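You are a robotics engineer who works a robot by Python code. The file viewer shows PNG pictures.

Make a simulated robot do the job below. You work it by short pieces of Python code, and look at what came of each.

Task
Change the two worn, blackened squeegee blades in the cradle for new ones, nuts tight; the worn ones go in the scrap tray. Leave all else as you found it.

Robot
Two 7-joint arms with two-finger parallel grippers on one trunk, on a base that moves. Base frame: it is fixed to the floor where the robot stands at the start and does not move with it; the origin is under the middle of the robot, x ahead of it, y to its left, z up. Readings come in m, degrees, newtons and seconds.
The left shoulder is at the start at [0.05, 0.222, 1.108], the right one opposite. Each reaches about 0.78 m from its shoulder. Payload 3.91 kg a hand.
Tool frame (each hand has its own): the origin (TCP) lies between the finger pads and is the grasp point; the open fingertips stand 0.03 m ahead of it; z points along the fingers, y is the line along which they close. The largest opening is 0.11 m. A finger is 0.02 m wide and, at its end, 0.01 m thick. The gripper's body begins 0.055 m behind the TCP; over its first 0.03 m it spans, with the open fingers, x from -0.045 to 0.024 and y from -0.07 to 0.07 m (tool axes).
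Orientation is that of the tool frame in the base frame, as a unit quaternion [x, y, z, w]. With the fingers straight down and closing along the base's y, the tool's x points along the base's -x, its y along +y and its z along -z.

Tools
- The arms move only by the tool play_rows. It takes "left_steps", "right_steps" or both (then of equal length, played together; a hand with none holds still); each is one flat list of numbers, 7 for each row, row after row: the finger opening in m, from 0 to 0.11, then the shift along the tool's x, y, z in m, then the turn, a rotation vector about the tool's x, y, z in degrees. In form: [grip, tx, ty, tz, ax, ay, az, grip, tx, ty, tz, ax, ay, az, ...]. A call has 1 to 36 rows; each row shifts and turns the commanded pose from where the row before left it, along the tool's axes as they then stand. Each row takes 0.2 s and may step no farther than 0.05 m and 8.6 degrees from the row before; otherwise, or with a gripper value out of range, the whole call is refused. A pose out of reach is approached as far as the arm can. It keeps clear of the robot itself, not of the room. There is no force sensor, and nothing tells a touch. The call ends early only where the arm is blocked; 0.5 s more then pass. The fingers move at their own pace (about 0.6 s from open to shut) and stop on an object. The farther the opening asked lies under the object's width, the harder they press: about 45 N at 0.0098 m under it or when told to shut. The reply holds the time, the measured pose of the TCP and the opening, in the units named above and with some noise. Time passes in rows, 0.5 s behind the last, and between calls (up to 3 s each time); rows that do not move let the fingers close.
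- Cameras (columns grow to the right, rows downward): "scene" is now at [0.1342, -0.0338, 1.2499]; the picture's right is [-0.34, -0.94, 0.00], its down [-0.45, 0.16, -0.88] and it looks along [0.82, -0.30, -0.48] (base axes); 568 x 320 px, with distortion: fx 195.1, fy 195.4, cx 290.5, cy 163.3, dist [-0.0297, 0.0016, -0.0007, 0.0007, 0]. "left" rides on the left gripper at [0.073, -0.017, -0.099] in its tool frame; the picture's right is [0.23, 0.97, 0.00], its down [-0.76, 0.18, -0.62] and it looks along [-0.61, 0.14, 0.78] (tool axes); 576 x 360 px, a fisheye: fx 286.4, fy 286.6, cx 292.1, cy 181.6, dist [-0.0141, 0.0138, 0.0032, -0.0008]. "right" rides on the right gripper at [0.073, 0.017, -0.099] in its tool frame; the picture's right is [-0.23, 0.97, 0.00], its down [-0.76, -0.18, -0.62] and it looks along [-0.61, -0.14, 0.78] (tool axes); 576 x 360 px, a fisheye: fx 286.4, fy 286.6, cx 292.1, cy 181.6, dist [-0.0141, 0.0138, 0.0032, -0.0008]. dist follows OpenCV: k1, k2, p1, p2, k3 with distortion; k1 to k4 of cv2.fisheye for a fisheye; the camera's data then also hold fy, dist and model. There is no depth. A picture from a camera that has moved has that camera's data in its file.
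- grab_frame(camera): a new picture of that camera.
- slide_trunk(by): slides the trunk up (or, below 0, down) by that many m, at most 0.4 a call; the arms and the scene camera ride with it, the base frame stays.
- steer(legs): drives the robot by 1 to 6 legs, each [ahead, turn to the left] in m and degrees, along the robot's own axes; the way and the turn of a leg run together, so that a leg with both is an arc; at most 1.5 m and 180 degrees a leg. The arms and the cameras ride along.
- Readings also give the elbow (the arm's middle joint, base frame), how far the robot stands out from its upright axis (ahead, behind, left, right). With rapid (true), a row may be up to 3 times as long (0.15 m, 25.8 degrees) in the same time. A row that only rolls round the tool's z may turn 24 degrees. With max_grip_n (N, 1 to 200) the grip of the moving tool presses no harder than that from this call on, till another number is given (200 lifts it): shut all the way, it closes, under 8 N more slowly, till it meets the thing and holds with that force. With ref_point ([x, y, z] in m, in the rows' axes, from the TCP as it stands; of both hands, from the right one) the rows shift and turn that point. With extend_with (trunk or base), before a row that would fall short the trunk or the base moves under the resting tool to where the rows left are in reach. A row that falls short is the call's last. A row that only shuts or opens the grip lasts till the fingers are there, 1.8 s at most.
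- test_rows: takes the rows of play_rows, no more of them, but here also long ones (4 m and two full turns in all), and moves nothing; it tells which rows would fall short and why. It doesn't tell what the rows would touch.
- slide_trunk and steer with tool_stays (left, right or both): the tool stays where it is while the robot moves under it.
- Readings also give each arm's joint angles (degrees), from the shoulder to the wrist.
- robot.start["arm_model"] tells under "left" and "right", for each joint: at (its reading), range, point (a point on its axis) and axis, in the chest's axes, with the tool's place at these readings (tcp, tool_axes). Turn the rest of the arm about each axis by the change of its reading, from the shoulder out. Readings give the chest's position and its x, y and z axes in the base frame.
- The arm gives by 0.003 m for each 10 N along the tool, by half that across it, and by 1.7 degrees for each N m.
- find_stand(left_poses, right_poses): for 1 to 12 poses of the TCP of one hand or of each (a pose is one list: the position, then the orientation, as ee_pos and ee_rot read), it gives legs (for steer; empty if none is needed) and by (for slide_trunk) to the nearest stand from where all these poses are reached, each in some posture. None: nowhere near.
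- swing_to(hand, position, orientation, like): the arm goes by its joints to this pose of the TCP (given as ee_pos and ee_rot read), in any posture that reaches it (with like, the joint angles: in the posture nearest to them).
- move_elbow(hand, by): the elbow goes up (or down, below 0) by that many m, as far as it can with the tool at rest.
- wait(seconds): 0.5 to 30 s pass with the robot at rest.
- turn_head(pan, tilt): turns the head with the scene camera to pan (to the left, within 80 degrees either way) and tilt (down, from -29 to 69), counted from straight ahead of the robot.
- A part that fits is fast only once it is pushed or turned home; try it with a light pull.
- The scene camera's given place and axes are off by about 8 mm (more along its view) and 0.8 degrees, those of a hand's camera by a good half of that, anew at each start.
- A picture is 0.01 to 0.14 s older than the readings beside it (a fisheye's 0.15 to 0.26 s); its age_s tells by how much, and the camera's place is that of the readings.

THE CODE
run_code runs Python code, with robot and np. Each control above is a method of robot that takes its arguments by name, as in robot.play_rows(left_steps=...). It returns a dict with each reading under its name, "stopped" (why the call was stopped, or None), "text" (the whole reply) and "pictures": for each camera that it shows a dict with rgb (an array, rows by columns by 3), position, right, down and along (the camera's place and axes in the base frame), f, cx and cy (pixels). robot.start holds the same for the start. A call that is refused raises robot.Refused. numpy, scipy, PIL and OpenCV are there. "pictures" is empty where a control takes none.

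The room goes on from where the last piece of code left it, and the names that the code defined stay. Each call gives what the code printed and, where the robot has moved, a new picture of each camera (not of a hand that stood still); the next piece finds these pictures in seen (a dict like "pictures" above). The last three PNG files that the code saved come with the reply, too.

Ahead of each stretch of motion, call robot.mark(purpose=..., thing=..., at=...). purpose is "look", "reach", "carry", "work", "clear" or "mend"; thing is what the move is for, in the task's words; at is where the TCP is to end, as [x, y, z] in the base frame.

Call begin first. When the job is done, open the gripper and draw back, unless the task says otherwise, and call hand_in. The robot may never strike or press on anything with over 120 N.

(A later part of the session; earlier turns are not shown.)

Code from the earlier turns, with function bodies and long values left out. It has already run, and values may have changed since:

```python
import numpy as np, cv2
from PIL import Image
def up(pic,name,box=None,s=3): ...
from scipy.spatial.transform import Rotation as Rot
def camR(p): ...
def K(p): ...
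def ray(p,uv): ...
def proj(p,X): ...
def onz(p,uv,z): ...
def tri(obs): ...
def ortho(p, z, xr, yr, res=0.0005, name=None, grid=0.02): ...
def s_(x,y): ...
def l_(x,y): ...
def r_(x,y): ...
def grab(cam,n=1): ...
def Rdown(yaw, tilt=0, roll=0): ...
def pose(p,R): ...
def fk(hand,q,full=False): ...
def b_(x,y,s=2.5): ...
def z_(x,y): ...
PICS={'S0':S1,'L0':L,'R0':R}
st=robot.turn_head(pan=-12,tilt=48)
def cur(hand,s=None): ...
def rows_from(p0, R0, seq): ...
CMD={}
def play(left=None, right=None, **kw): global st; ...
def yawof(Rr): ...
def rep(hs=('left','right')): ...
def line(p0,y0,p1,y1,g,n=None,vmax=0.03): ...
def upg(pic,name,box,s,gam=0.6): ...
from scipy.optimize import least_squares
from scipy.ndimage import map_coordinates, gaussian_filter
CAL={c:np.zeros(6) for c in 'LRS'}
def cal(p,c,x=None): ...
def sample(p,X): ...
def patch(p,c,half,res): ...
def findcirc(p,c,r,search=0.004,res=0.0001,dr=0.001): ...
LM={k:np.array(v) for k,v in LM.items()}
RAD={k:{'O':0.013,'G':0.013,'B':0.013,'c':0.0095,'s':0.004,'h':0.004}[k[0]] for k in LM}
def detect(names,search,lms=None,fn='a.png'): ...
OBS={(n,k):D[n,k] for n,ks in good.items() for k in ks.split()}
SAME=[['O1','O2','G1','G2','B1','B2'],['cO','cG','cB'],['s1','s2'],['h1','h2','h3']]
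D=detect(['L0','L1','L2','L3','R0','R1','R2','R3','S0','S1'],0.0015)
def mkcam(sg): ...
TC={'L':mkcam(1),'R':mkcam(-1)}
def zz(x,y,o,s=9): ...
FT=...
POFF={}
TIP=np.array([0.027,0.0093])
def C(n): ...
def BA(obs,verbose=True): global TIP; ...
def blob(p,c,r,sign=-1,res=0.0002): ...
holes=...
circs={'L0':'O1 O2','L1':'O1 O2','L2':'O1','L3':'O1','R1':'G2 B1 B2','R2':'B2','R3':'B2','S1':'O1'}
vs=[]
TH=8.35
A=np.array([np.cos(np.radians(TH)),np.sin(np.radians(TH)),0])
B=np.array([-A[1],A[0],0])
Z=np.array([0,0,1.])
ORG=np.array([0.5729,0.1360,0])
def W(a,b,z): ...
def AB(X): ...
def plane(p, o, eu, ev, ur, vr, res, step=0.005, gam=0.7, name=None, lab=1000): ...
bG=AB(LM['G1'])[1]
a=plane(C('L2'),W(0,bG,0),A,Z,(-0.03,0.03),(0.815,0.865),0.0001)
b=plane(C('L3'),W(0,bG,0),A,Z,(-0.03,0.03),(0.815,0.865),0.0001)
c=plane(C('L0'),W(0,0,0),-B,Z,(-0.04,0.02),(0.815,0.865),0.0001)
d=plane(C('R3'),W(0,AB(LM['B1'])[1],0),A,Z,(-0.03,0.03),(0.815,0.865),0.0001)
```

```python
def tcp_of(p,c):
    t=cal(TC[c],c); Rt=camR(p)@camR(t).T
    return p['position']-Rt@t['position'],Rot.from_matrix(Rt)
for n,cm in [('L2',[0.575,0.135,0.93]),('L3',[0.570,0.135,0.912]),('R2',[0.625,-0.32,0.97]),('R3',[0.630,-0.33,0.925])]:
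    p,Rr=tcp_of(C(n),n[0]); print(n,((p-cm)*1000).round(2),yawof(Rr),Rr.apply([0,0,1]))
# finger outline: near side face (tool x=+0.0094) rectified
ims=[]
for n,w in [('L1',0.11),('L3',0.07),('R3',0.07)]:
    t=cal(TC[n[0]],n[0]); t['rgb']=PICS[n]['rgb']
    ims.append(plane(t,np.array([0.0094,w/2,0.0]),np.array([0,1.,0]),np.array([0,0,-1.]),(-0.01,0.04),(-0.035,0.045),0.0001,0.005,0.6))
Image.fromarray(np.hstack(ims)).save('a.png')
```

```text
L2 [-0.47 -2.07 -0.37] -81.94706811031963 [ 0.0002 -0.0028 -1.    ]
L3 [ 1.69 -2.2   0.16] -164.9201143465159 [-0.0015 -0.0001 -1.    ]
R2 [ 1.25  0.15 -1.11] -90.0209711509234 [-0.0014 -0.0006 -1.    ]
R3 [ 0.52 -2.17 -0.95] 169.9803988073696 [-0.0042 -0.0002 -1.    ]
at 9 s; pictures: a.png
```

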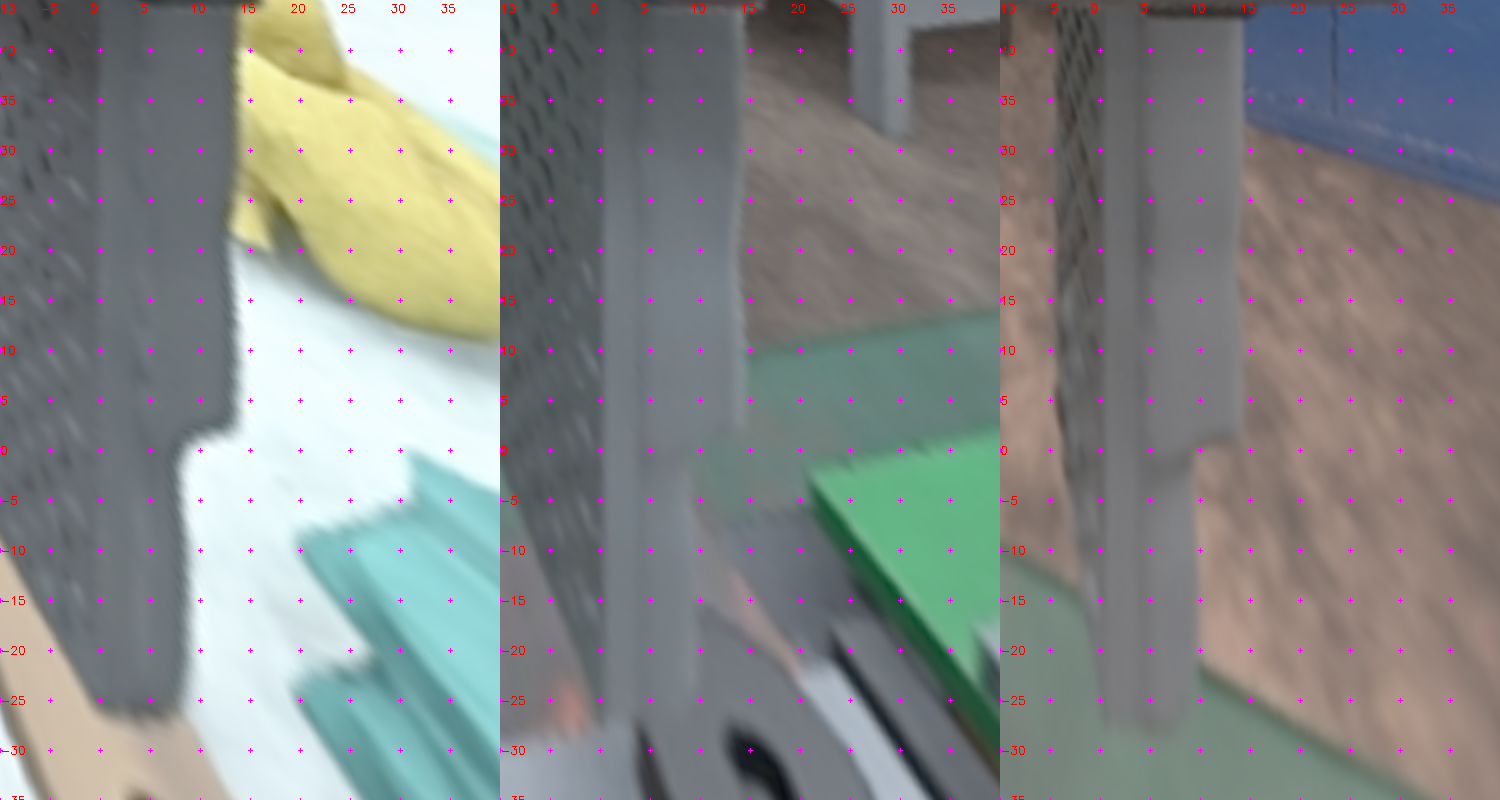

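```python
HC={'left':'L','right':'R'}
def meas(h,pic=None):
    pic=pic or robot.grab_frame(camera=h)['pictures'][h]
    p1,R1_=tcp_of(cal(pic,HC[h]),HC[h]); p2,R2_=cur(h)
    return (p1+p2)/2,R1_
CMD['left']['p']=np.array([0.570,0.135,0.912])+np.array([1.2,-2.0,0])/1000
CMD['right']['p']=np.array([0.630,-0.33,0.925])+np.array([0.7,-1.6,-0.7])/1000
ZN=0.864
def P3(k,z): return np.array([LM[k][0],LM[k][1],z])
l=line(CMD['left']['p'],-165,P3('O1',0.888),-207,0.045,n=9)+line(P3('O1',0.888),-207,P3('O1',ZN),-235,0.04,n=7)
r=line(CMD['right']['p'],-190,P3('B2',0.888),-262,0.045,n=9)+line(P3('B2',0.888),-262,P3('B2',ZN),-317,0.04,n=7)
play(left=l,right=r); rep()
for h in HC: print(h,((meas(h)[0]-CMD[h]['p'])*1000).round(1))
PICS['L4']=grab('left',6); PICS['R4']=grab('right',6)
upg(PICS['L4'],'a.png',(100,20,460,250),4,0.8); upg(PICS['R4'],'b.png',(130,20,490,250),4,0.8)
```

```text
left t 12.5 pos [0.5717 0.1372 0.8635] off mm [-1.2  1.2 -0.5] yaw 124.8 roterr [ 0.3 -0.  -0.2] w 0.04 q [79.7, 41.8, -88.5, 113.3, 80.7, -88.3, -163.3]
right t 12.5 pos [ 0.6411 -0.3271  0.8648] off mm [-0.   1.4  0.8] yaw 43.1 roterr [0.1 0.1 0.1] w 0.0401 q [-52.7, 143.0, 18.2, 93.9, -53.4, 47.8, 159.6]
left [-1.3  0.6 -0.4]
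right [0.  0.5 0.8]
at 12 s; pictures: scene, right, left, a.png, b.png
```

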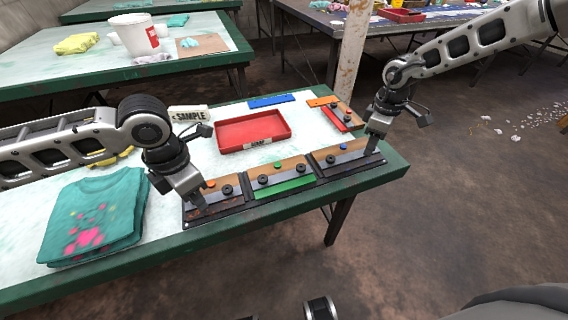

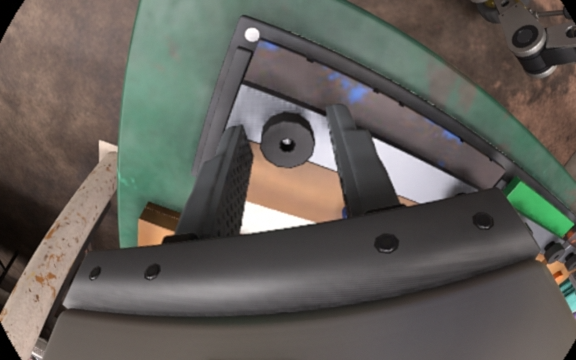

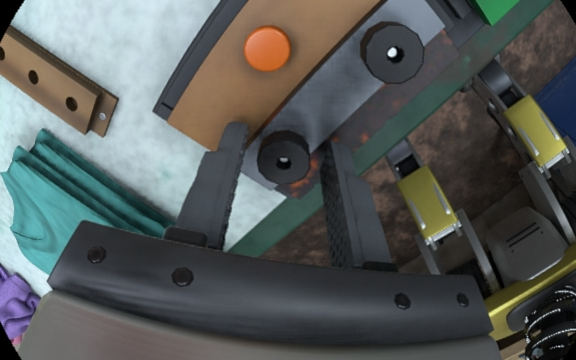

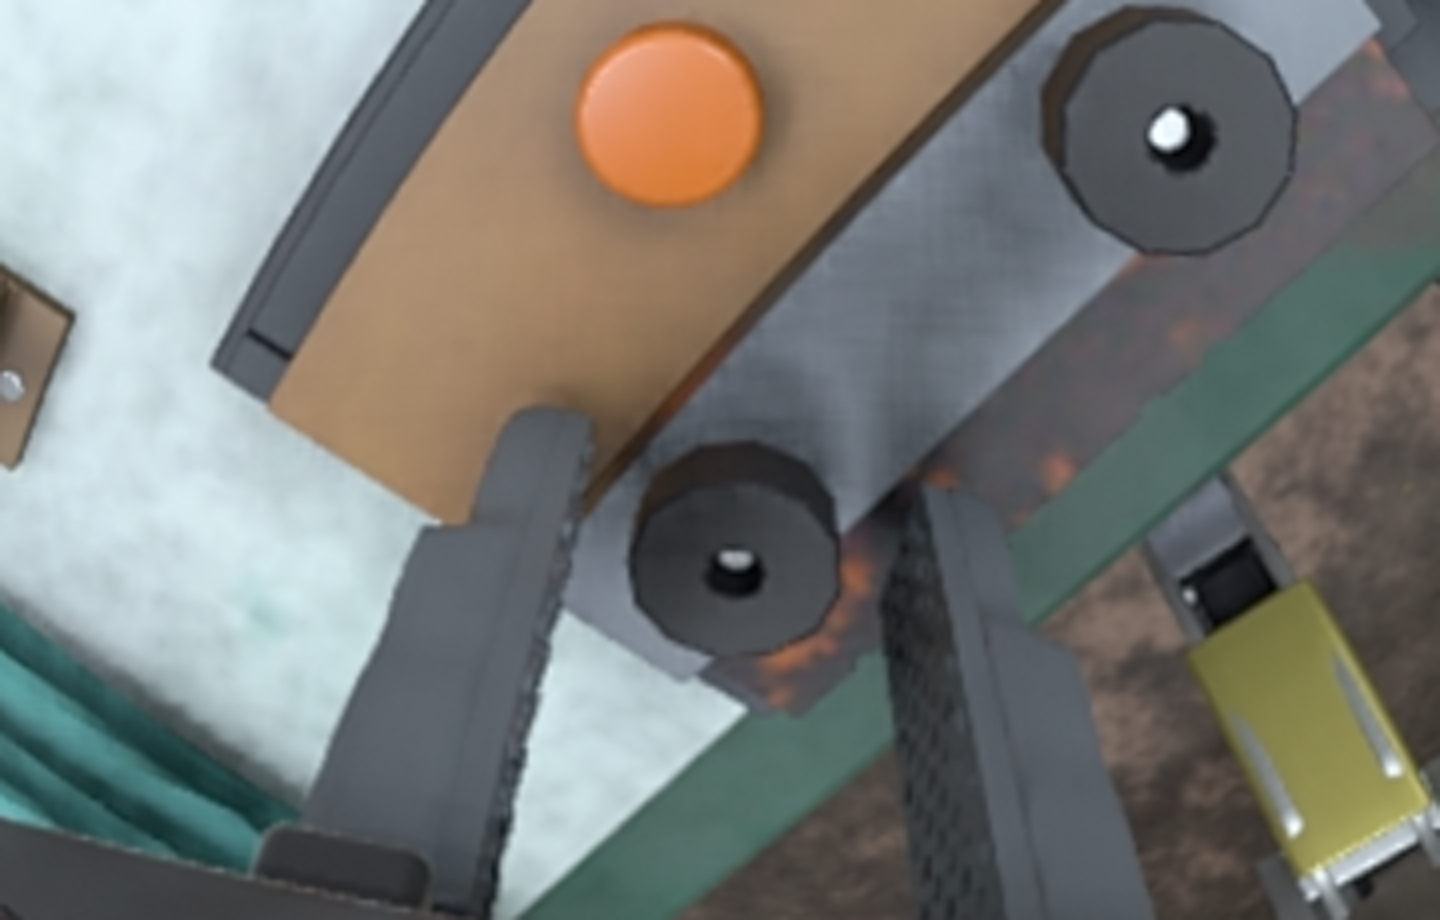

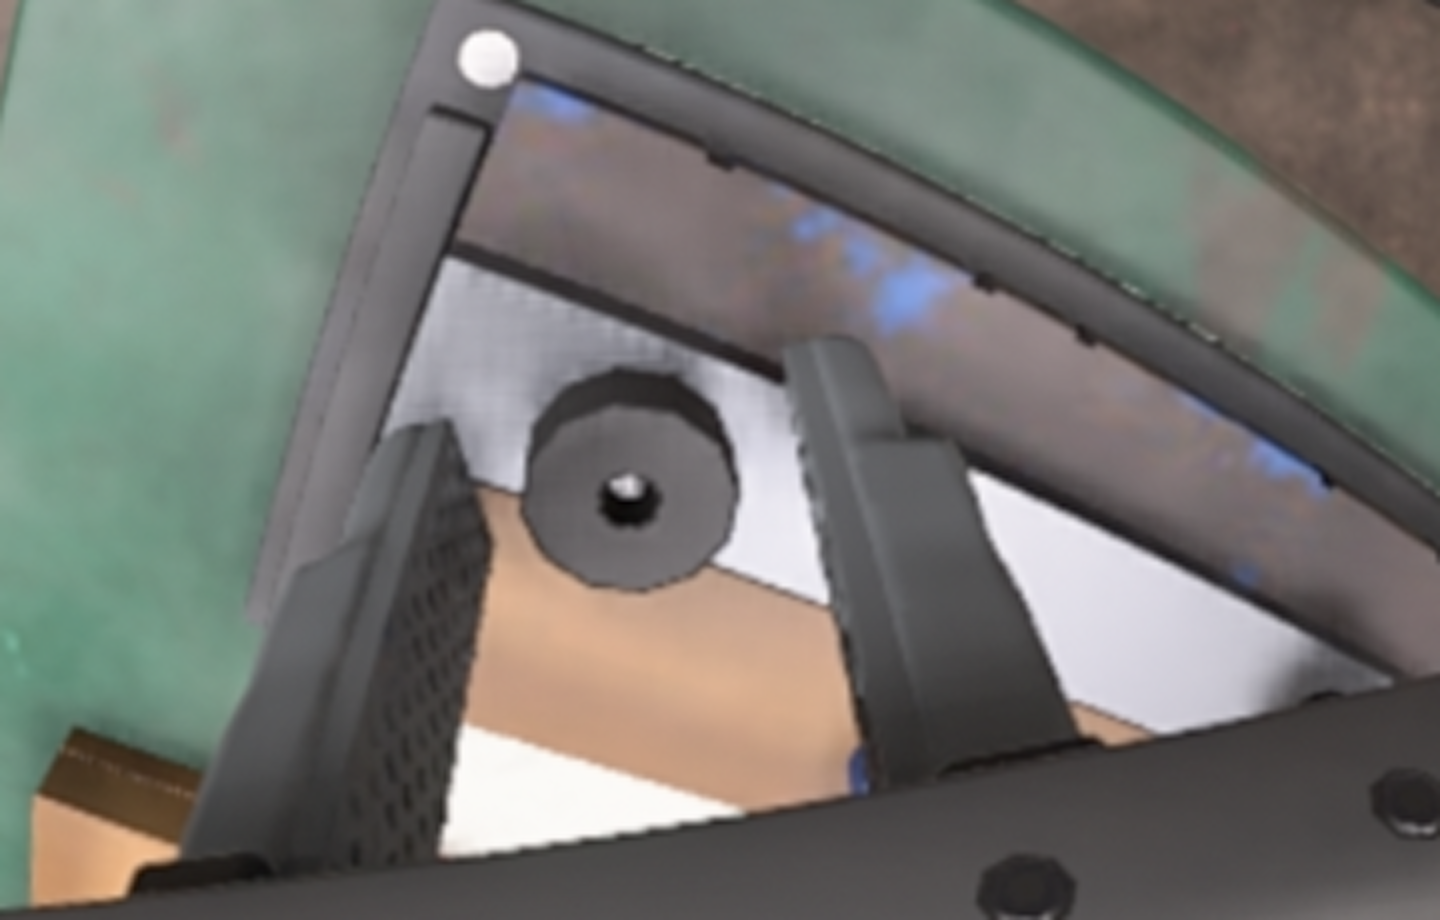

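```python
def findnut(p,c,Rr=0.013,search=0.003,res=0.0001,arc=None):
    half=Rr+search+0.002
    im,a=patch(p,c,half,res); g=np.log(np.clip(im.mean(-1),0,255)+10); g=gaussian_filter(g,1.5)
    G=np.hypot(*np.gradient(g)); n0=half/res
    t=np.array([0.2,0.4,0.6,0.8]); k=np.arange(12)
    def pts(ph,R_):
        a0=np.radians(ph+30*k)[:,None]; a1=a0+np.radians(30)
        return (R_*((1-t)*np.cos(a0)+t*np.cos(a1))).ravel(),(R_*((1-t)*np.sin(a0)+t*np.sin(a1))).ravel()
    def sc(dx,dy,ph,R_):
        x,y=pts(ph,R_); dx=np.asarray(dx)[...,None]; dy=np.asarray(dy)[...,None]
        return np.sqrt(np.minimum(map_coordinates(G,[n0-(dx+x)/res,n0-(dy+y)/res],order=1),0.03)).mean(-1)
    best=(-1,); o=np.arange(-search,search,0.0002); X,Y=np.meshgrid(o,o,indexing='ij')
    for ph in np.arange(0,30,3):
        s=sc(X,Y,ph,Rr); i=np.unravel_index(s.argmax(),s.shape)
        if s[i]>best[0]: best=(s[i],X[i],Y[i],ph,Rr)
    o=np.arange(-0.0003,0.00031,0.00005); X,Y=np.meshgrid(best[1]+o,best[2]+o,indexing='ij')
    for ph in best[3]+np.arange(-3,3.1,1):
      for R_ in Rr+np.arange(-3,4)*0.0001:
        s=sc(X,Y,ph,R_); i=np.unravel_index(s.argmax(),s.shape)
        if s[i]>best[0]: best=(s[i],X[i],Y[i],ph,R_)
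    vis=np.ascontiguousarray((np.clip(im/255,0,1)**0.6*255).astype(np.uint8)); x,y=pts(best[3],best[4])
    for xx,yy in zip(x,y): cv2.circle(vis,(int(round(n0-(best[2]+yy)/res)),int(round(n0-(best[1]+xx)/res))),1,(255,0,0),-1)
    return np.array(c)+[best[1],best[2],0],best[3]%30,best[4],vis
vs=[]
for n,k in [('L4','O1'),('L4','O2'),('R4','B2'),('L3','O1'),('L2','O1'),('R3','B2'),('R2','B2'),('R1','B1')]:
    p=C(n); X,ph,R_,vis=findnut(p,LM[k]); vs.append(vis); OBS[n,k]=proj(p,X); print(n,k,X,ph,R_)
for n,k in [('L4','cO'),('R4','s2'),('L4','h1'),('L4','h2'),('L4','s3')]:
    p=C(n); X,r,s,vis=findcirc(p,LM[k],{'c':0.0094,'h':0.0052}.get(k[0],0.004 if k!='s3' else 0.0029),0.003,dr=0); OBS[n,k]=proj(p,X); print(n,k,X-LM[k])
Image.fromarray(np.vstack([np.hstack(vs[:4]),np.hstack(vs[4:])])).save('a.png')
BA(OBS)
for n,h in [('L4','left'),('R4','right')]: print(n,((tcp_of(C(n),n[0])[0]-P3({'L':'O1','R':'B2'}[n[0]],ZN))*1000).round(2))
```

```text
L4 O1 [0.5715 0.1371 0.8496] 19.0 0.012799999999999999
L4 O2 [0.5806 0.0679 0.8494] 6.0 0.0127
R4 B2 [ 0.6419 -0.3285  0.8491] 6 0.013
L3 O1 [0.573  0.136  0.8496] 6.0 0.0129
L2 O1 [0.5733 0.1358 0.8496] 27 0.013
R3 B2 [ 0.6398 -0.3281  0.8491] 9.0 0.0132
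R2 B2 [ 0.6409 -0.3284  0.8491] 2.0 0.0127
R1 B1 [ 0.6219 -0.1991  0.8494] 11.0 0.013
L4 cO [-0.0021  0.001   0.    ]
R4 s2 [0.0006 0.0005 0.    ]
L4 h1 [-0.0013  0.      0.    ]
L4 h2 [-0.0014  0.      0.    ]
L4 s3 [-0.0014  0.0006  0.    ]
tip [0.0273 0.0094] [0.0019 0.0001] [0.566  1.1451] [0.3079 0.4102]
L [ 3.46 -2.91  2.29] [-0.01 -0.09  0.02] sd [0.21 1.23 1.53] [0.07 0.06 0.05]
R [2.17 4.94 6.34] [ 0.16  0.1  -0.  ] sd [0.19 1.23 1.54] [0.08 0.06 0.05]
S [-3.1  -2.36 -1.58] [-0.58  0.78  0.28] sd [1.29 1.91 1.55] [0.19 0.12 0.07]
B1 [ 0.622  -0.1997  0.8493] [0.33 0.32 1.95]
B2 [ 0.6407 -0.3284  0.8494] [0.39 0.28 1.96]
G1 [ 0.5953 -0.0167  0.8492] [0.3  0.34 1.96]
G2 [ 0.6099 -0.1156  0.8492] [0.3  0.31 1.95]
O1 [0.5729 0.1361 0.8493] [0.32 0.29 1.95]
O2 [0.5827 0.067  0.8494] [0.3  0.27 1.95]
cB [ 0.6685 -0.2584  0.8384] [0.38 0.33 1.97]
cG [ 0.6398 -0.061   0.8382] [0.32 0.36 1.96]
cO [0.6152 0.107  0.8384] [0.31 0.28 1.96]
h1 [0.6892 0.2268 0.8113] [0.47 0.43 1.99]
h2 [0.729  0.2325 0.8113] [0.54 0.47 1.99]
h3 [0.7683 0.2382 0.8114] [0.61 0.51 2.  ]
s1 [0.5343 0.1657 0.8089] [0.35 0.32 1.96]
s2 [ 0.6118 -0.3671  0.8088] [0.44 0.35 1.98]
s3 [0.6657 0.2232 0.804 ] [0.44 0.44 2.01]
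L0 [-0.7 -0.4 -0.5] O1(0.1,0.4) O2(-0.1,0.2) s1(-0.0,-0.1) h1(-0.3,-0.2) h2(-0.1,-0.2) G2(-0.8,-0.8) B1(0.2,0.1) cO(0.6,-0.2)
L1 [-0.6 -0.2  0.5] O1(-0.2,0.0) G2(0.1,0.1) B1(-0.0,0.1) cO(0.1,0.1) cG(-0.2,-0.2) h1(-0.1,0.2) h3(0.3,0.1) O2(0.2,-1.2) s3(-0.2,0.1)
L2 [0.2 0.5 0.3] O1(0.0,-0.4) O2(-0.1,0.2) G1(0.4,0.1) cO(-0.3,-0.0) s1(0.1,0.0) h1(0.1,0.0) h2(0.1,0.1) h3(-0.1,-0.1) s3(0.0,-0.1)
L3 [-0.3 -0.1 -0.1] O1(0.2,-0.4) O2(-0.4,0.0) G1(-0.1,0.1) G2(0.1,0.1) cO(0.1,0.2) cG(0.2,-0.2) s1(0.0,-0.1) B1(-0.2,0.3)
L4 [ 1.5 -0.8 -0.2] O1(0.4,0.2) O2(-0.2,-0.5) cO(-0.1,-0.2) h1(0.0,0.3) h2(-0.0,0.1) s3(0.1,0.0)
R0 [ 0.   0.7 -0. ] O1(-0.0,0.1) O2(0.0,-0.0) B1(0.2,-0.2) B2(-0.0,0.1) s1(0.2,-0.2) h1(-0.3,0.2) h2(-0.1,-0.0) h3(-0.1,-0.0) G2(0.1,0.0)
R1 [-0.2  0.4 -0.2] G1(-0.0,-0.1) G2(0.1,0.0) B1(-0.4,0.1) B2(-0.2,0.2) cG(0.3,0.1) cB(0.1,-0.2) s2(1.0,-0.3) h3(-0.2,0.3) O1(0.0,-0.1) O2(-0.1,-0.2)
R2 [ 1.1 -0.2  0.1] B2(0.1,0.0)
R3 [ 0.6 -0.1  0.2] G2(-0.2,-0.1) B2(0.1,-0.3) s2(-0.0,0.5) G1(0.1,0.1) B1(-0.1,-0.0) cB(0.0,-0.1) cG(0.1,0.2)
R4 [-0.6  0.2 -0.1] B2(0.6,-0.1) s2(-0.5,0.1)
S0 [0.1 0.1 0.1] O1(0.1,-0.1) s1(0.2,-0.1) h1(-0.3,0.3) h2(-0.1,0.1) G1(-0.1,-0.2) G2(-0.0,0.0) B1(0.1,-0.0)
S1 [-0.1 -0.1 -0.1] O1(-0.2,0.1) O2(-0.2,-0.0) G1(0.1,-0.1) s1(0.1,0.3) s2(0.0,0.0) h1(0.2,0.0) h2(0.1,0.0) h3(0.4,-0.0) s3(-0.3,-0.3) G2(-0.0,0.1) B1(-0.0,-0.1)
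L4 [ 0.22 -0.91 -0.39]
R4 [-0.14 -0.48  0.65]
at 12 s; pictures: a.png
```

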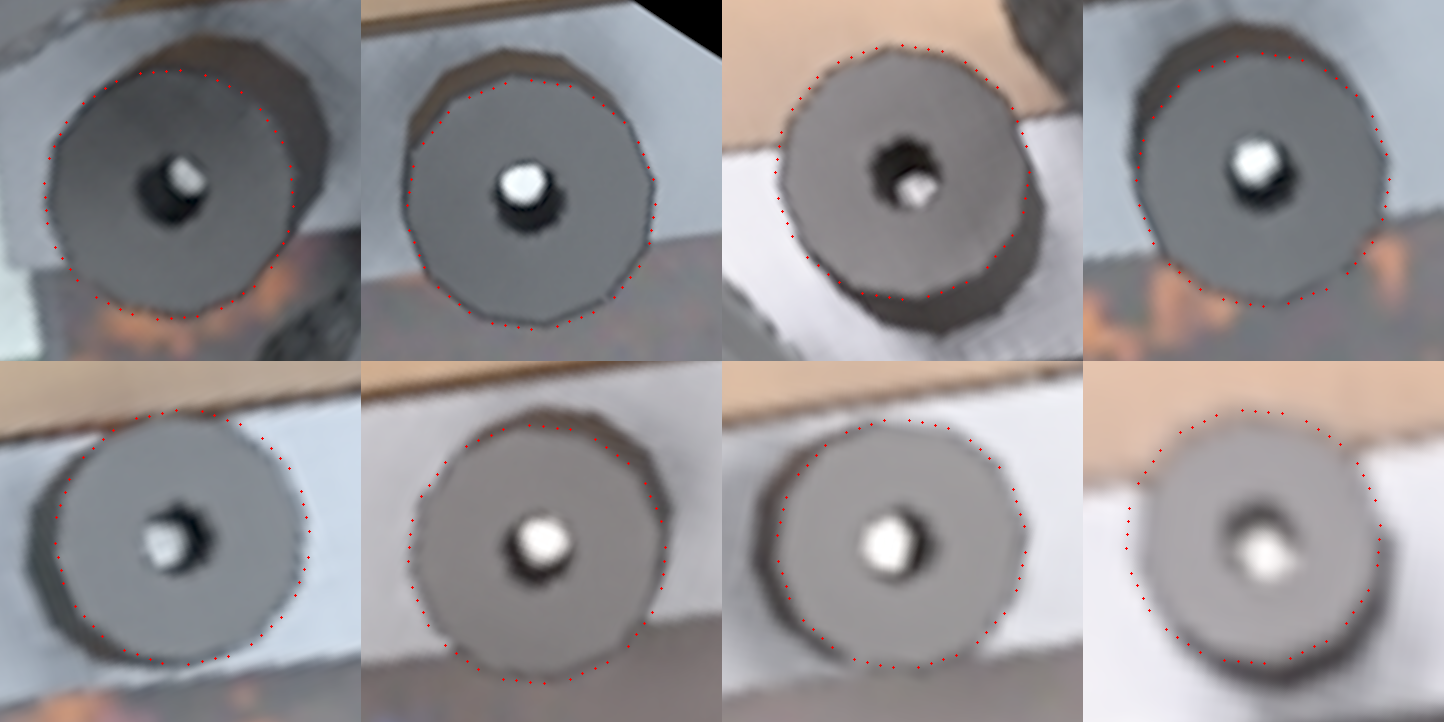

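```python
def setcmd(h,p): CMD[h]['p']=np.array(p,float)
setcmd('left',tcp_of(C('L4'),'L')[0]); setcmd('right',tcp_of(C('R4'),'R')[0])
YAW={'left':-235.,'right':-317.}
def spin(p,y0,y1,g,step=23.5):
    n=int(np.ceil(abs(y1-y0)/step-1e-9)); return [(np.array(p,float),Rdown(y0+(y1-y0)*k/n),g) for k in range(1,n+1)]
robot.mark(purpose='work',thing='outer nuts: unscrew',at=list(P3('O1',ZN)))
l=[(P3('O1',ZN),Rdown(-235),0.032),(P3('O1',ZN),Rdown(-235),0.0)]
r=[(P3('B2',ZN),Rdown(-317),0.032),(P3('B2',ZN),Rdown(-317),0.0)]
play(left=l,right=r); rep()
PICS['L5']=grab('left',4); PICS['R5']=grab('right',4)
play(left=spin(P3('O1',ZN),-235,-141,0),right=spin(P3('B2',ZN),-317,-223,0)); rep()
YAW={'left':-141.,'right':-223.}
PICS['L6']=grab('left',4); PICS['R6']=grab('right',4)
Image.fromarray(np.vstack([np.hstack([upg(PICS[n],None,(200,60,380,220),4,0.7) for n in ns]) for ns in (['L5','L6'],['R5','R6'])])).save('a.png')
```

```text
left t 13.2 pos [0.5711 0.1385 0.8639] off mm [-1.8  2.4 -0.1] yaw 124.8 roterr [ 0.2 -0.1 -0.2] w 0.0232 q [79.7, 42.0, -88.4, 113.5, 80.7, -88.3, -163.4]
right t 13.2 pos [ 0.6408 -0.3269  0.8647] off mm [0.1 1.5 0.7] yaw 43.1 roterr [0.1 0.1 0.1] w 0.0241 q [-52.6, 143.0, 18.1, 94.1, -53.5, 47.7, 159.8]
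left t 14.5 pos [0.5717 0.1388 0.8643] off mm [-1.2  2.7  0.3] yaw -141.0 roterr [0.  0.3 0. ] w 0.0232 q [76.7, 42.0, -84.6, 113.5, 79.7, -90.8, -69.8]
right t 14.5 pos [ 0.6411 -0.3261  0.8639] off mm [ 0.4  2.3 -0.1] yaw 137.2 roterr [-0.2  0.1  0.2] w 0.0241 q [-58.1, 133.9, 31.8, 94.1, -67.1, 57.1, 72.3]
at 14 s; pictures: scene, right, left, a.png
```

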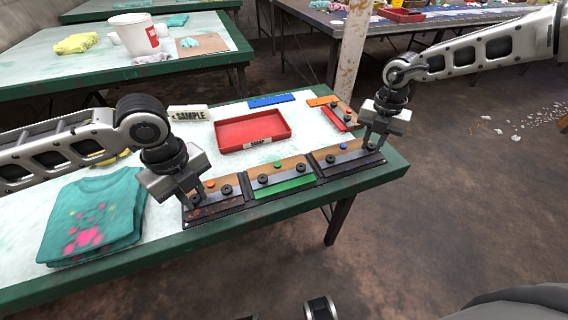

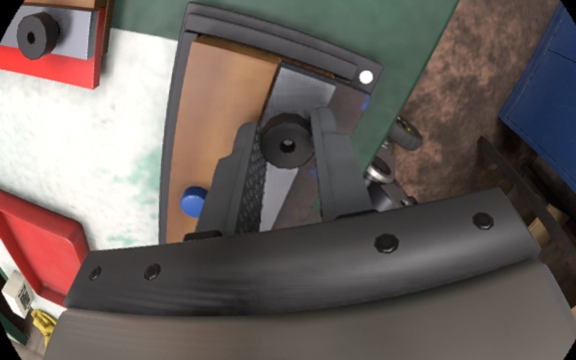

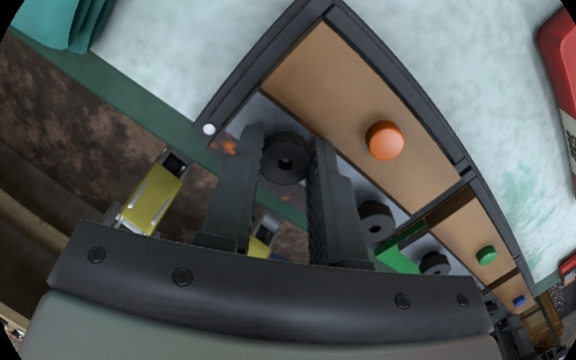

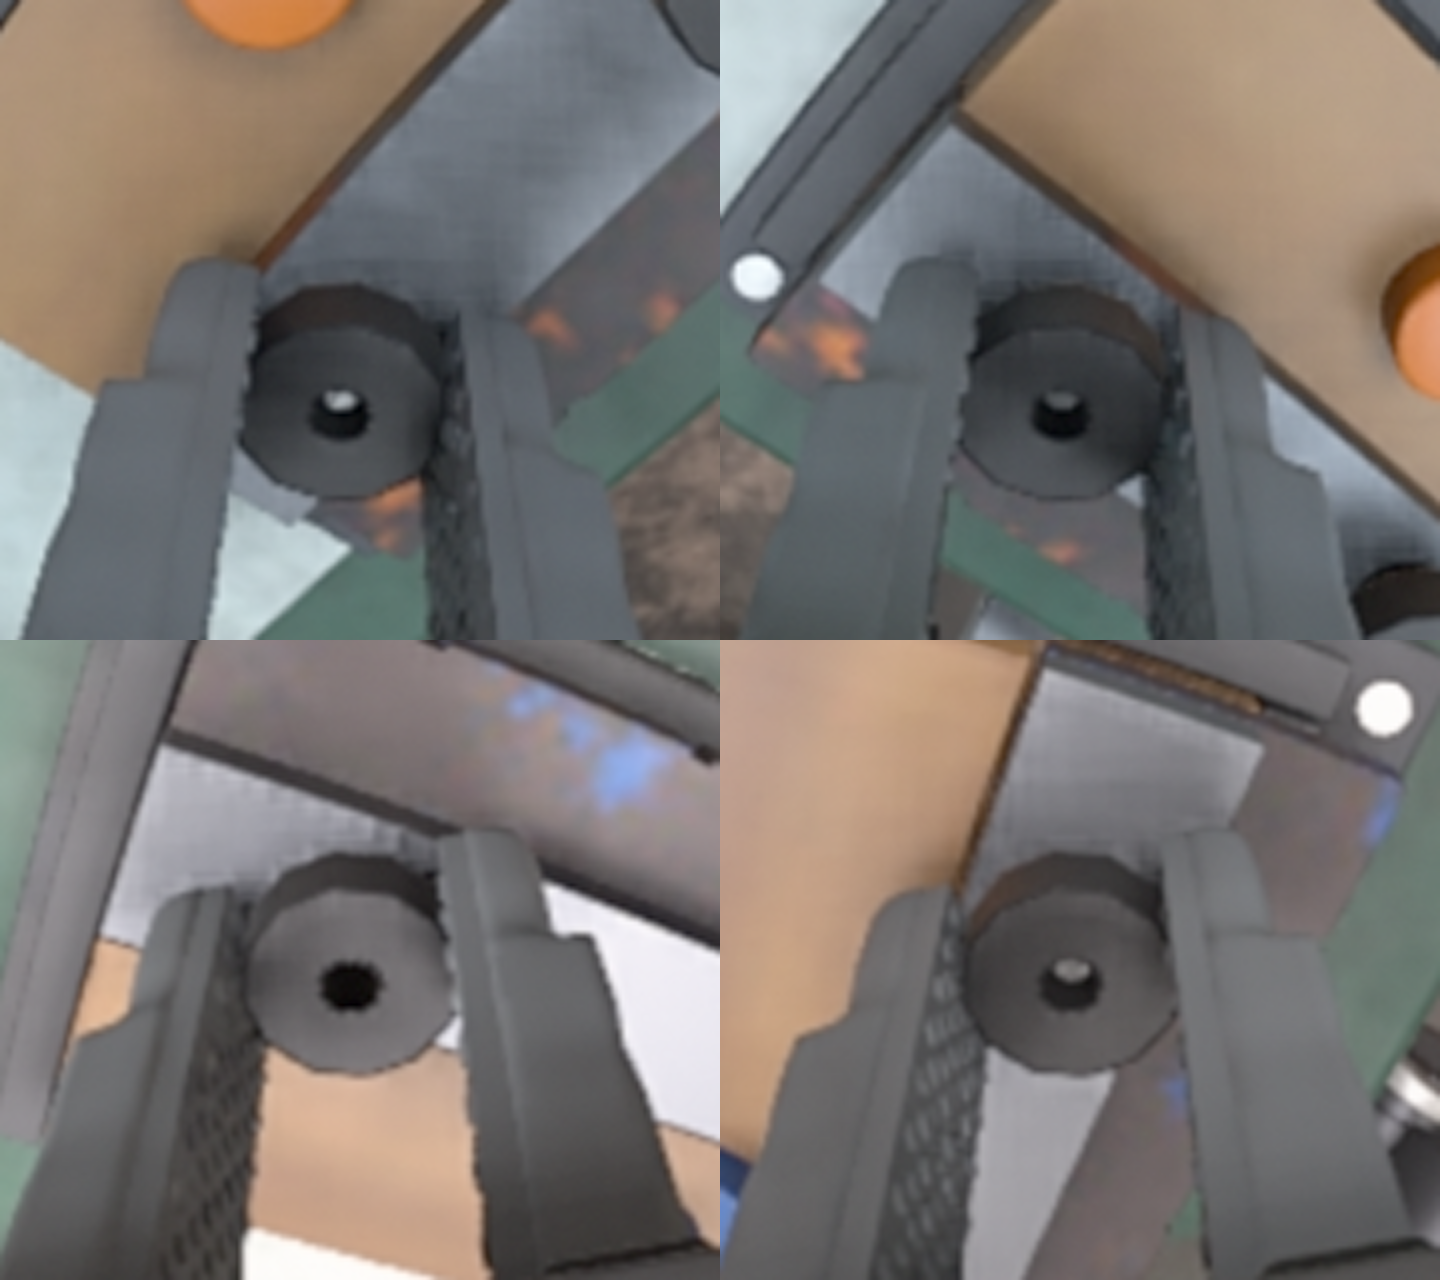

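```python
RAD.update({k:0.0094 for k in ['cO','cG','cB']}); RAD.update(h1=0.0052,h2=0.0052,h3=0.0052,s3=0.0029,s1=0.004,s2=0.004)
def loc(n,ks,search=0.004,fn=None,rot=False):
    POFF[n]=np.zeros(3); p=C(n); ob=[];vs=[]
    for k in ks:
        if k[0] in 'OGB' : X=blob(p,LM[k],0.007)
        else:
            X,r,s,vis=findcirc(p,LM[k],RAD[k],search,dr=0); vs.append(vis)
        ob.append(proj(p,X))
    ob=np.array(ob); L3=np.array([LM[k] for k in ks])
    def f(x):
        q=dict(p); q['position']=p['position']+x; return np.r_[(proj(q,L3)-ob).ravel()/0.25,x/0.0015]
    s=least_squares(f,np.zeros(3),x_scale=0.001,loss='soft_l1'); POFF[n]=s.x
    t=tcp_of(C(n),n[0])[0] if n[0]!='S' else None
    print(n,'poff',(s.x*1000).round(1),'tcp',t,'res',(f(s.x)[:-3]*0.25).round(1))
    if fn and vs: Image.fromarray(np.hstack(vs)).save(fn)
    return t
loc('L5',['cO','h1','h2','s3']); loc('L6',['cO','s1','cG','G1']); loc('R5',['s2']); loc('R6',['s2'])
PICS['S2']=grab('scene',4); print(PICS['S2']['position'],PICS['S1']['position'],PICS['S2']['along'],PICS['S1']['along'])
a=cv2.cvtColor(PICS['S1']['rgb'],cv2.COLOR_RGB2GRAY).astype(np.float32); b=cv2.cvtColor(PICS['S2']['rgb'],cv2.COLOR_RGB2GRAY).astype(np.float32)
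for bx in [(245,155,315,200),(40,190,140,260),(210,90,300,150),(215,0,350,70)]: print(cv2.phaseCorrelate(a[bx[1]:bx[3],bx[0]:bx[2]].copy(),b[bx[1]:bx[3],bx[0]:bx[2]].copy(),cv2.createHanningWindow((bx[2]-bx[0],bx[3]-bx[1]),cv2.CV_32F)))
print(st['robot x, y, heading'],st['chest position'],st['chest axes'])
```

```text
L5 poff [ 2.  -1.3 -0.1] tcp [0.5732 0.1354 0.863 ] res [-0.1 -0.4  0.1  0.3 -0.1 -0.   0.2  0.2]
L6 poff [-0.4 -0.2  0.2] tcp [0.572  0.1372 0.8656] res [ 1.8  0.   0.  -4.5 -3.8  1.2 -5.1  0. ]
R5 poff [-1.8  0.7 -0.3] tcp [ 0.6391 -0.3282  0.8644] res [ 0. -0.]
R6 poff [-4.   2.9  0.8] tcp [ 0.6366 -0.3254  0.8654] res [0. 0.]
[ 0.3035 -0.0191  1.2174] [ 0.3037 -0.019   1.2187] [ 0.6545 -0.1437 -0.7423] [ 0.6545 -0.1437 -0.7423]
((-0.03258893711024058, 0.13378919570715198), 0.8957570789772787)
((-0.48316761434247013, -0.43996523182568836), 1.028515550825331)
((-0.19232003329472036, -0.3406103979475468), 0.7268076928456625)
((0.47080876363153834, -0.2347076983598413), 0.9534179065453172)
[0.1798, -0.0032, -0.3] [0.1791, -0.0025, 1.1059] [[1.0, -0.0055, 0.0002], [0.0055, 1.0, 0.0001], [-0.0002, -0.0001, 1.0]]
at 14 s; pictures: none, as the robot has not moved
```

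```python
PICS['L7']=grab('left',4); PICS['R7']=grab('right',4)
for n in ['L6','L7','R6','R7']: print(n,PICS[n]['position'],PICS[n]['along'],PICS[n]['age_s'])
print(seen['left']['position'],seen['left']['age_s'])
loc('L7',['cO','s1','cG','G1']); loc('R7',['s2'])
d=np.abs(PICS['L7']['rgb'].astype(int)-PICS['L6']['rgb']).clip(0,60)*4; e=np.abs(PICS['R7']['rgb'].astype(int)-PICS['R6']['rgb']).clip(0,60)*4
Image.fromarray(np.hstack([d,e]).astype(np.uint8)).save('a.png')
```

```text
L6 [0.6188 0.1966 0.964 ] [-0.3837 -0.4922 -0.7813] 0.189
L7 [0.6188 0.1966 0.964 ] [-0.3837 -0.4922 -0.7813] 0.189
R6 [ 0.6829 -0.3901  0.9634] [-0.3508  0.5133 -0.7833] 0.254
R7 [ 0.6829 -0.3901  0.9634] [-0.3508  0.5133 -0.7833] 0.254
[0.6188 0.1966 0.964 ] 0.189
L7 poff [-0.4 -0.2  0.2] tcp [0.5721 0.1372 0.8656] res [ 1.9  0.   0.  -4.4 -3.8  1.2 -5.1  0. ]
R7 poff [-4.   2.9  0.8] tcp [ 0.6366 -0.3254  0.8654] res [0. 0.]
at 14 s; pictures: a.png
```

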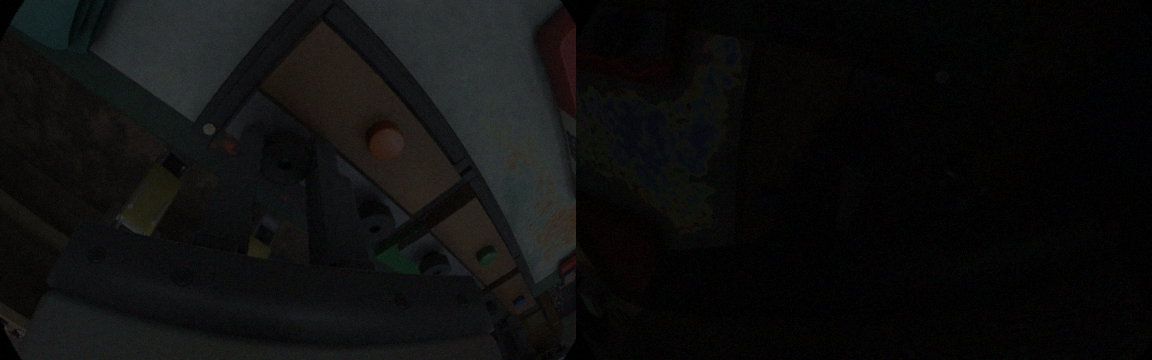

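```python
st=robot.wait(seconds=0.5); rep()
PICS['L7']=grab('left',6); PICS['R7']=grab('right',6)
loc('L7',['cO','s1','cG','G1']); loc('R7',['s2'])
```

```text
left t 15.0 pos [0.5718 0.1388 0.8643] off mm [-1.1  2.7  0.3] yaw -141.0 roterr [0.  0.3 0. ] w 0.0232 q [76.7, 42.0, -84.6, 113.4, 79.7, -90.8, -69.9]
right t 15.0 pos [ 0.6411 -0.3261  0.8639] off mm [ 0.4  2.3 -0.1] yaw 137.2 roterr [-0.2  0.1  0.2] w 0.0241 q [-58.1, 133.9, 31.8, 94.1, -67.1, 57.1, 72.3]
L7 poff [ 0.3  0.5 -1.3] tcp [0.5728 0.1378 0.8642] res [ 2.5 -0.2 -0.1  0.5 -0.  -0.3 -1.   0.1]
R7 poff [ 0.1  0.2 -0. ] tcp [ 0.6406 -0.3281  0.8645] res [-0.  0.]
at 15 s; pictures: scene
```

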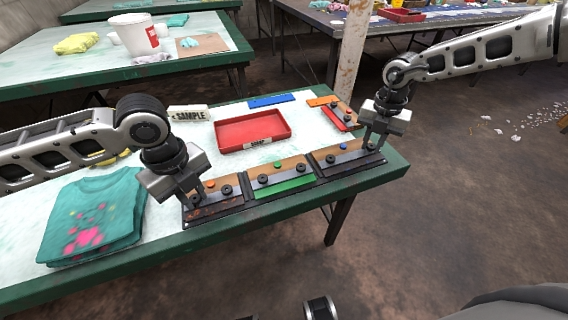

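```python
YOFF={}; MOV={'L2','L3','L4','R2','R3','R4'}
def adj(p,c,o,yw):
    q=dict(p)
    if yw:
        t=tcp_of(p,c)[0]; Rz=Rot.from_euler('z',yw).as_matrix()
        q['position']=t+Rz@(p['position']-t)
        for k in ['right','down','along']: q[k]=Rz@p[k]
    q['position']=q['position']+o; return q
def C(n): return adj(cal(PICS[n],n[0]),n[0],POFF.get(n,np.zeros(3)),YOFF.get(n,0))
def BA(obs,verbose=True):
    global TIP
    ks=sorted({k for n,k in obs}); names=sorted({n for n,k in obs}); nk=len(ks)
    x0=np.r_[np.concatenate([CAL[c] for c in 'LRS']),np.concatenate([LM[k] for k in ks]),np.concatenate([np.r_[POFF.get(n,np.zeros(3)),YOFF.get(n,0)] for n in names]),TIP]
    def f(x,det=False):
        cl={c:x[6*i:6*i+6] for i,c in enumerate('LRS')}; lm={k:x[18+3*i:21+3*i] for i,k in enumerate(ks)}
        po=x[18+3*nk:-2].reshape(-1,4); r=[po[:,:3].ravel()/0.0006,np.array([(np.degrees(o[3])-0.7)/0.6 if n in MOV else np.degrees(o[3])/0.08 for n,o in zip(names,po)])];d={}
        for n,o in zip(names,po):
            p=adj(cal(PICS[n],n[0],cl[n[0]]),n[0],o[:3],0)
            if n[0]!='S':
                t=tcp_of(p,n[0])[0]; Rz=Rot.from_euler('z',o[3]).as_matrix(); p['position']=t+Rz@(p['position']-t)
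                for k in ['right','down','along']: p[k]=Rz@p[k]
            kk=[k for (m,k) in obs if m==n]
            e=proj(p,np.array([lm[k] for k in kk]))-np.array([obs[n,k] for k in kk]); r.append(e.ravel()/0.25)
            for k,ee in zip(kk,e): d[n,k]=ee
        for c in 'LR':
            p=cal(TC[c],c,cl[c]); ff=[a for a in FT if a[0]==c]
            e=proj(p,np.array([[a[2]*x[-1],a[1],x[-2]] for a in ff]))-np.array([a[3] for a in ff]); r.append(e.ravel()/0.7); d['tip'+c,'']=np.sqrt((e**2).mean(0))
        r.append([(x[-2]-0.029)/0.003])
        for c in 'LRS':
            s=0.004 if c!='S' else 0.007; a=np.radians(0.5 if c!='S' else 0.8); r.append(cl[c]/np.r_[[s]*3,[a]*3])
        for g in SAME:
            z=np.array([lm[k][2] for k in g if k in lm])
            if len(z)>1: r.append((z-z.mean())/0.0002)
        r.append(np.concatenate([(lm[k]-LM[k])/0.1 for k in ks]))
        return d if det else np.concatenate(r)
    s=least_squares(f,x0,loss='soft_l1',f_scale=1.5,x_scale=0.001)
    for i,c in enumerate('LRS'): CAL[c]=s.x[6*i:6*i+6]
    for i,k in enumerate(ks): LM[k]=s.x[18+3*i:21+3*i]
    for n,o in zip(names,s.x[18+3*nk:-2].reshape(-1,4)): POFF[n]=o[:3]; YOFF[n]=o[3] if n[0]!='S' else 0
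    TIP=s.x[-2:]
    sd=np.sqrt(np.diag(np.linalg.inv(s.jac.T@s.jac)))
    d=f(s.x,True)
    if verbose:
        print('tip',TIP,sd[-2:],d['tipL',''],d['tipR',''])
        for i,c in enumerate('LRS'): print(c,(CAL[c][:3]*1000).round(2),np.degrees(CAL[c][3:]).round(2),'sd',(sd[6*i:6*i+3]*1000).round(2),np.degrees(sd[6*i+3:6*i+6]).round(2))
        for i,k in enumerate(ks): print(k,LM[k],(AB(LM[k])*1000).round(1),(sd[18+3*i:21+3*i]*1000).round(2))
        for n in names: print(n,(POFF[n]*1000).round(1),'%.2f'%np.degrees(YOFF[n]),' '.join('%s(%.1f,%.1f)'%(k,*e) for (m,k),e in d.items() if m==n))
def addobs(n,ks,search=0.003):
    p=C(n)
    for k in ks:
        X=blob(p,LM[k],0.007) if k[0] in 'OGB' else findcirc(p,LM[k],RAD[k],search,dr=0)[0]
        OBS[n,k]=proj(p,X)
addobs('L5',['h1','h2','s3']); addobs('L7',['s1','cG','G1']); addobs('R5',['s2']); addobs('R7',['s2'])
for k in [('L0','G2'),('L1','O2')]: OBS.pop(k,None)
BA(OBS)
for n in ['L4','L5','L7','R4','R5','R7']: print(n,tcp_of(C(n),n[0])[0])
```

```text
tip [0.0277 0.0094] [0.002  0.0001] [0.5862 1.1332] [0.2797 0.4123]
L [ 3.41 -3.03  2.53] [ 0.02 -0.07  0.  ] sd [0.22 1.26 1.57] [0.08 0.06 0.06]
R [1.91 4.72 6.58] [ 0.15  0.19 -0.02] sd [0.2  1.26 1.58] [0.09 0.07 0.06]
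S [-2.51 -2.3  -1.8 ] [-0.57  0.72  0.25] sd [1.34 2.04 1.59] [0.19 0.12 0.07]
B1 [ 0.622  -0.1996  0.8491] [  -0.2 -339.2  849.1] [0.33 0.31 2.  ]
B2 [ 0.6407 -0.3282  0.8491] [  -0.4 -469.1  849.1] [0.38 0.28 2.01]
G1 [ 0.5952 -0.0168  0.849 ] [  -0.1 -154.4  849. ] [0.3  0.34 2.01]
G2 [ 0.6097 -0.1158  0.8491] [  -0.2 -254.5  849.1] [0.31 0.3  2.01]
O1 [0.5727 0.1362 0.8491] [ -0.2   0.2 849.1] [0.31 0.29 2.  ]
O2 [0.5827 0.067  0.8491] [ -0.4 -69.7 849.1] [0.29 0.27 2.01]
cB [ 0.6686 -0.2584  0.8383] [  37.4 -404.1  838.3] [0.37 0.33 2.02]
cG [ 0.6395 -0.061   0.8381] [  37.3 -204.6  838.1] [0.32 0.37 2.01]
cO [0.6151 0.1071 0.8383] [ 37.6 -34.7 838.3] [0.31 0.28 2.02]
h1 [0.6881 0.2266 0.8122] [127.1  72.9 812.2] [0.49 0.48 2.08]
h2 [0.7275 0.2323 0.8123] [166.9  72.8 812.3] [0.6  0.53 2.09]
h3 [0.767  0.238  0.8122] [206.9  72.7 812.2] [0.67 0.6  2.09]
s1 [0.5342 0.1658 0.8089] [-34.   35.1 808.9] [0.34 0.3  2.02]
s2 [ 0.6124 -0.3675  0.8089] [ -34.  -503.9  808.9] [0.4  0.3  2.03]
s3 [0.6647 0.223  0.8049] [103.5  72.8 804.9] [0.45 0.47 2.09]
L0 [-0.5 -0.2 -0.5] -0.00 O1(0.0,0.2) O2(-0.3,0.1) s1(-0.0,-0.1) h1(-0.2,-0.0) h2(0.1,-0.1) B1(-0.0,-0.0) cO(0.6,-0.2)
L1 [-0.8 -0.1  0.7] 0.02 O1(-0.3,0.0) G2(-0.0,-0.0) B1(0.0,0.0) cO(0.1,0.3) cG(-0.3,-0.4) h1(0.2,-0.0) h3(0.4,0.0) s3(-0.0,-0.0)
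L2 [0.1 0.3 0.2] 0.02 O1(-0.1,-0.5) O2(-0.1,0.3) G1(0.3,0.3) cO(-0.1,-0.0) s1(0.2,-0.1) h1(-0.0,0.1) h2(-0.0,0.0) h3(-0.1,0.1) s3(-0.1,-0.0)
L3 [-0.4  0.   0.1] -0.06 O1(0.1,-0.2) O2(-0.3,-0.1) G1(0.0,0.0) G2(0.1,0.1) cO(-0.0,0.2) cG(0.1,-0.1) s1(0.0,0.1) B1(-0.1,0.1)
L4 [ 1.3 -1.   0.2] 0.39 O1(0.1,0.1) O2(-0.1,0.0) cO(0.0,-0.2) h1(-0.0,0.1) h2(0.0,-0.1) s3(-0.1,0.0)
L5 [ 1.1 -0.4  0.2] -0.03 h1(-0.0,0.0) h2(-0.1,-0.0) s3(0.1,-0.1)
L7 [-0.4  0.3 -1.4] 0.01 s1(0.0,0.0) cG(0.3,-0.2) G1(-0.6,0.0)
R0 [ 0.1  0.4 -0.2] -0.01 O1(-0.1,0.1) O2(-0.1,0.0) B1(0.2,-0.1) B2(-0.0,0.0) s1(0.2,-0.1) h1(-0.2,0.2) h2(0.1,-0.2) h3(-0.0,-0.0) G2(-0.0,0.0)
R1 [-0.1  0.1 -0.4] 0.01 G1(-0.0,-0.0) G2(0.0,-0.1) B1(-0.4,0.1) B2(-0.2,-0.0) cG(0.3,0.0) cB(0.0,-0.2) s2(0.7,0.1) h3(-0.0,0.1) O1(0.0,-0.0) O2(-0.2,-0.1)
R2 [ 0.9 -0.2  0.1] 0.73 B2(0.1,0.0)
R3 [ 0.9 -0.2  0.7] 0.01 G2(-0.1,-0.1) B2(0.0,-0.1) s2(0.1,0.1) G1(-0.0,-0.0) B1(-0.1,-0.0) cB(0.0,-0.1) cG(0.1,0.3)
R4 [-0.9  0.4  0.1] 1.55 B2(0.1,-0.0) s2(-0.1,-0.0)
R5 [-1.2  0.3 -0.2] -0.01 s2(0.1,-0.0)
R7 [ 0.4 -0.  -0.2] 0.00 s2(-0.0,-0.0)
S0 [0.1 0.1 0.2] 0.00 O1(0.1,-0.1) s1(0.1,-0.2) h1(-0.3,0.2) h2(-0.1,0.1) G1(-0.1,-0.1) G2(0.0,0.1) B1(0.1,0.0)
S1 [-0.2 -0.1 -0.1] 0.00 O1(-0.2,0.1) O2(-0.1,-0.0) G1(0.1,-0.1) s1(0.1,0.2) s2(0.1,-0.1) h1(0.2,0.0) h2(0.1,0.1) h3(0.4,-0.0) s3(-0.3,-0.4) G2(-0.0,0.2) B1(-0.1,-0.0)
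L4 [0.5729 0.1351 0.864 ]
L5 [0.5723 0.1362 0.8632]
L7 [0.5722 0.1376 0.8641]
R4 [ 0.6403 -0.3286  0.8648]
R5 [ 0.6397 -0.3286  0.8645]
R7 [ 0.6409 -0.3283  0.8644]
at 15 s; pictures: none, as the robot has not moved
```

```python
def hold(seq,n=1): return seq+[seq[-1]]*n
l=spin(P3('O1',ZN)*0+CMD['left']['p'],-141,90,0); r=spin(CMD['right']['p'],-223,8,0)
play(left=hold(l,2),right=hold(r,2)); rep()
YAW={'left':90.,'right':8.}
PICS['L8']=grab('left',6); PICS['R8']=grab('right',6)
Image.fromarray(np.vstack([np.hstack([upg(PICS[n],None,(200,60,380,220),4,0.7) for n in ns]) for ns in (['L7','L8'],['R7','R8'])])).save('a.png')
```

```text
left t 17.4 pos [0.5715 0.1381 0.866 ] off mm [-1.4  2.   2. ] yaw 90.3 roterr [ 0.2 -0.2  0.3] w 0.0232 q [63.2, 39.6, -68.7, 113.6, 72.3, -101.1, 159.0]
right t 17.4 pos [ 0.6417 -0.3267  0.8663] off mm [1.  1.7 2.3] yaw 8.3 roterr [0.1 0.  0.3] w 0.0241 q [-61.6, 130.7, 38.0, 93.9, -71.2, 60.6, -157.4]
at 17 s; pictures: scene, right, left, a.png
```

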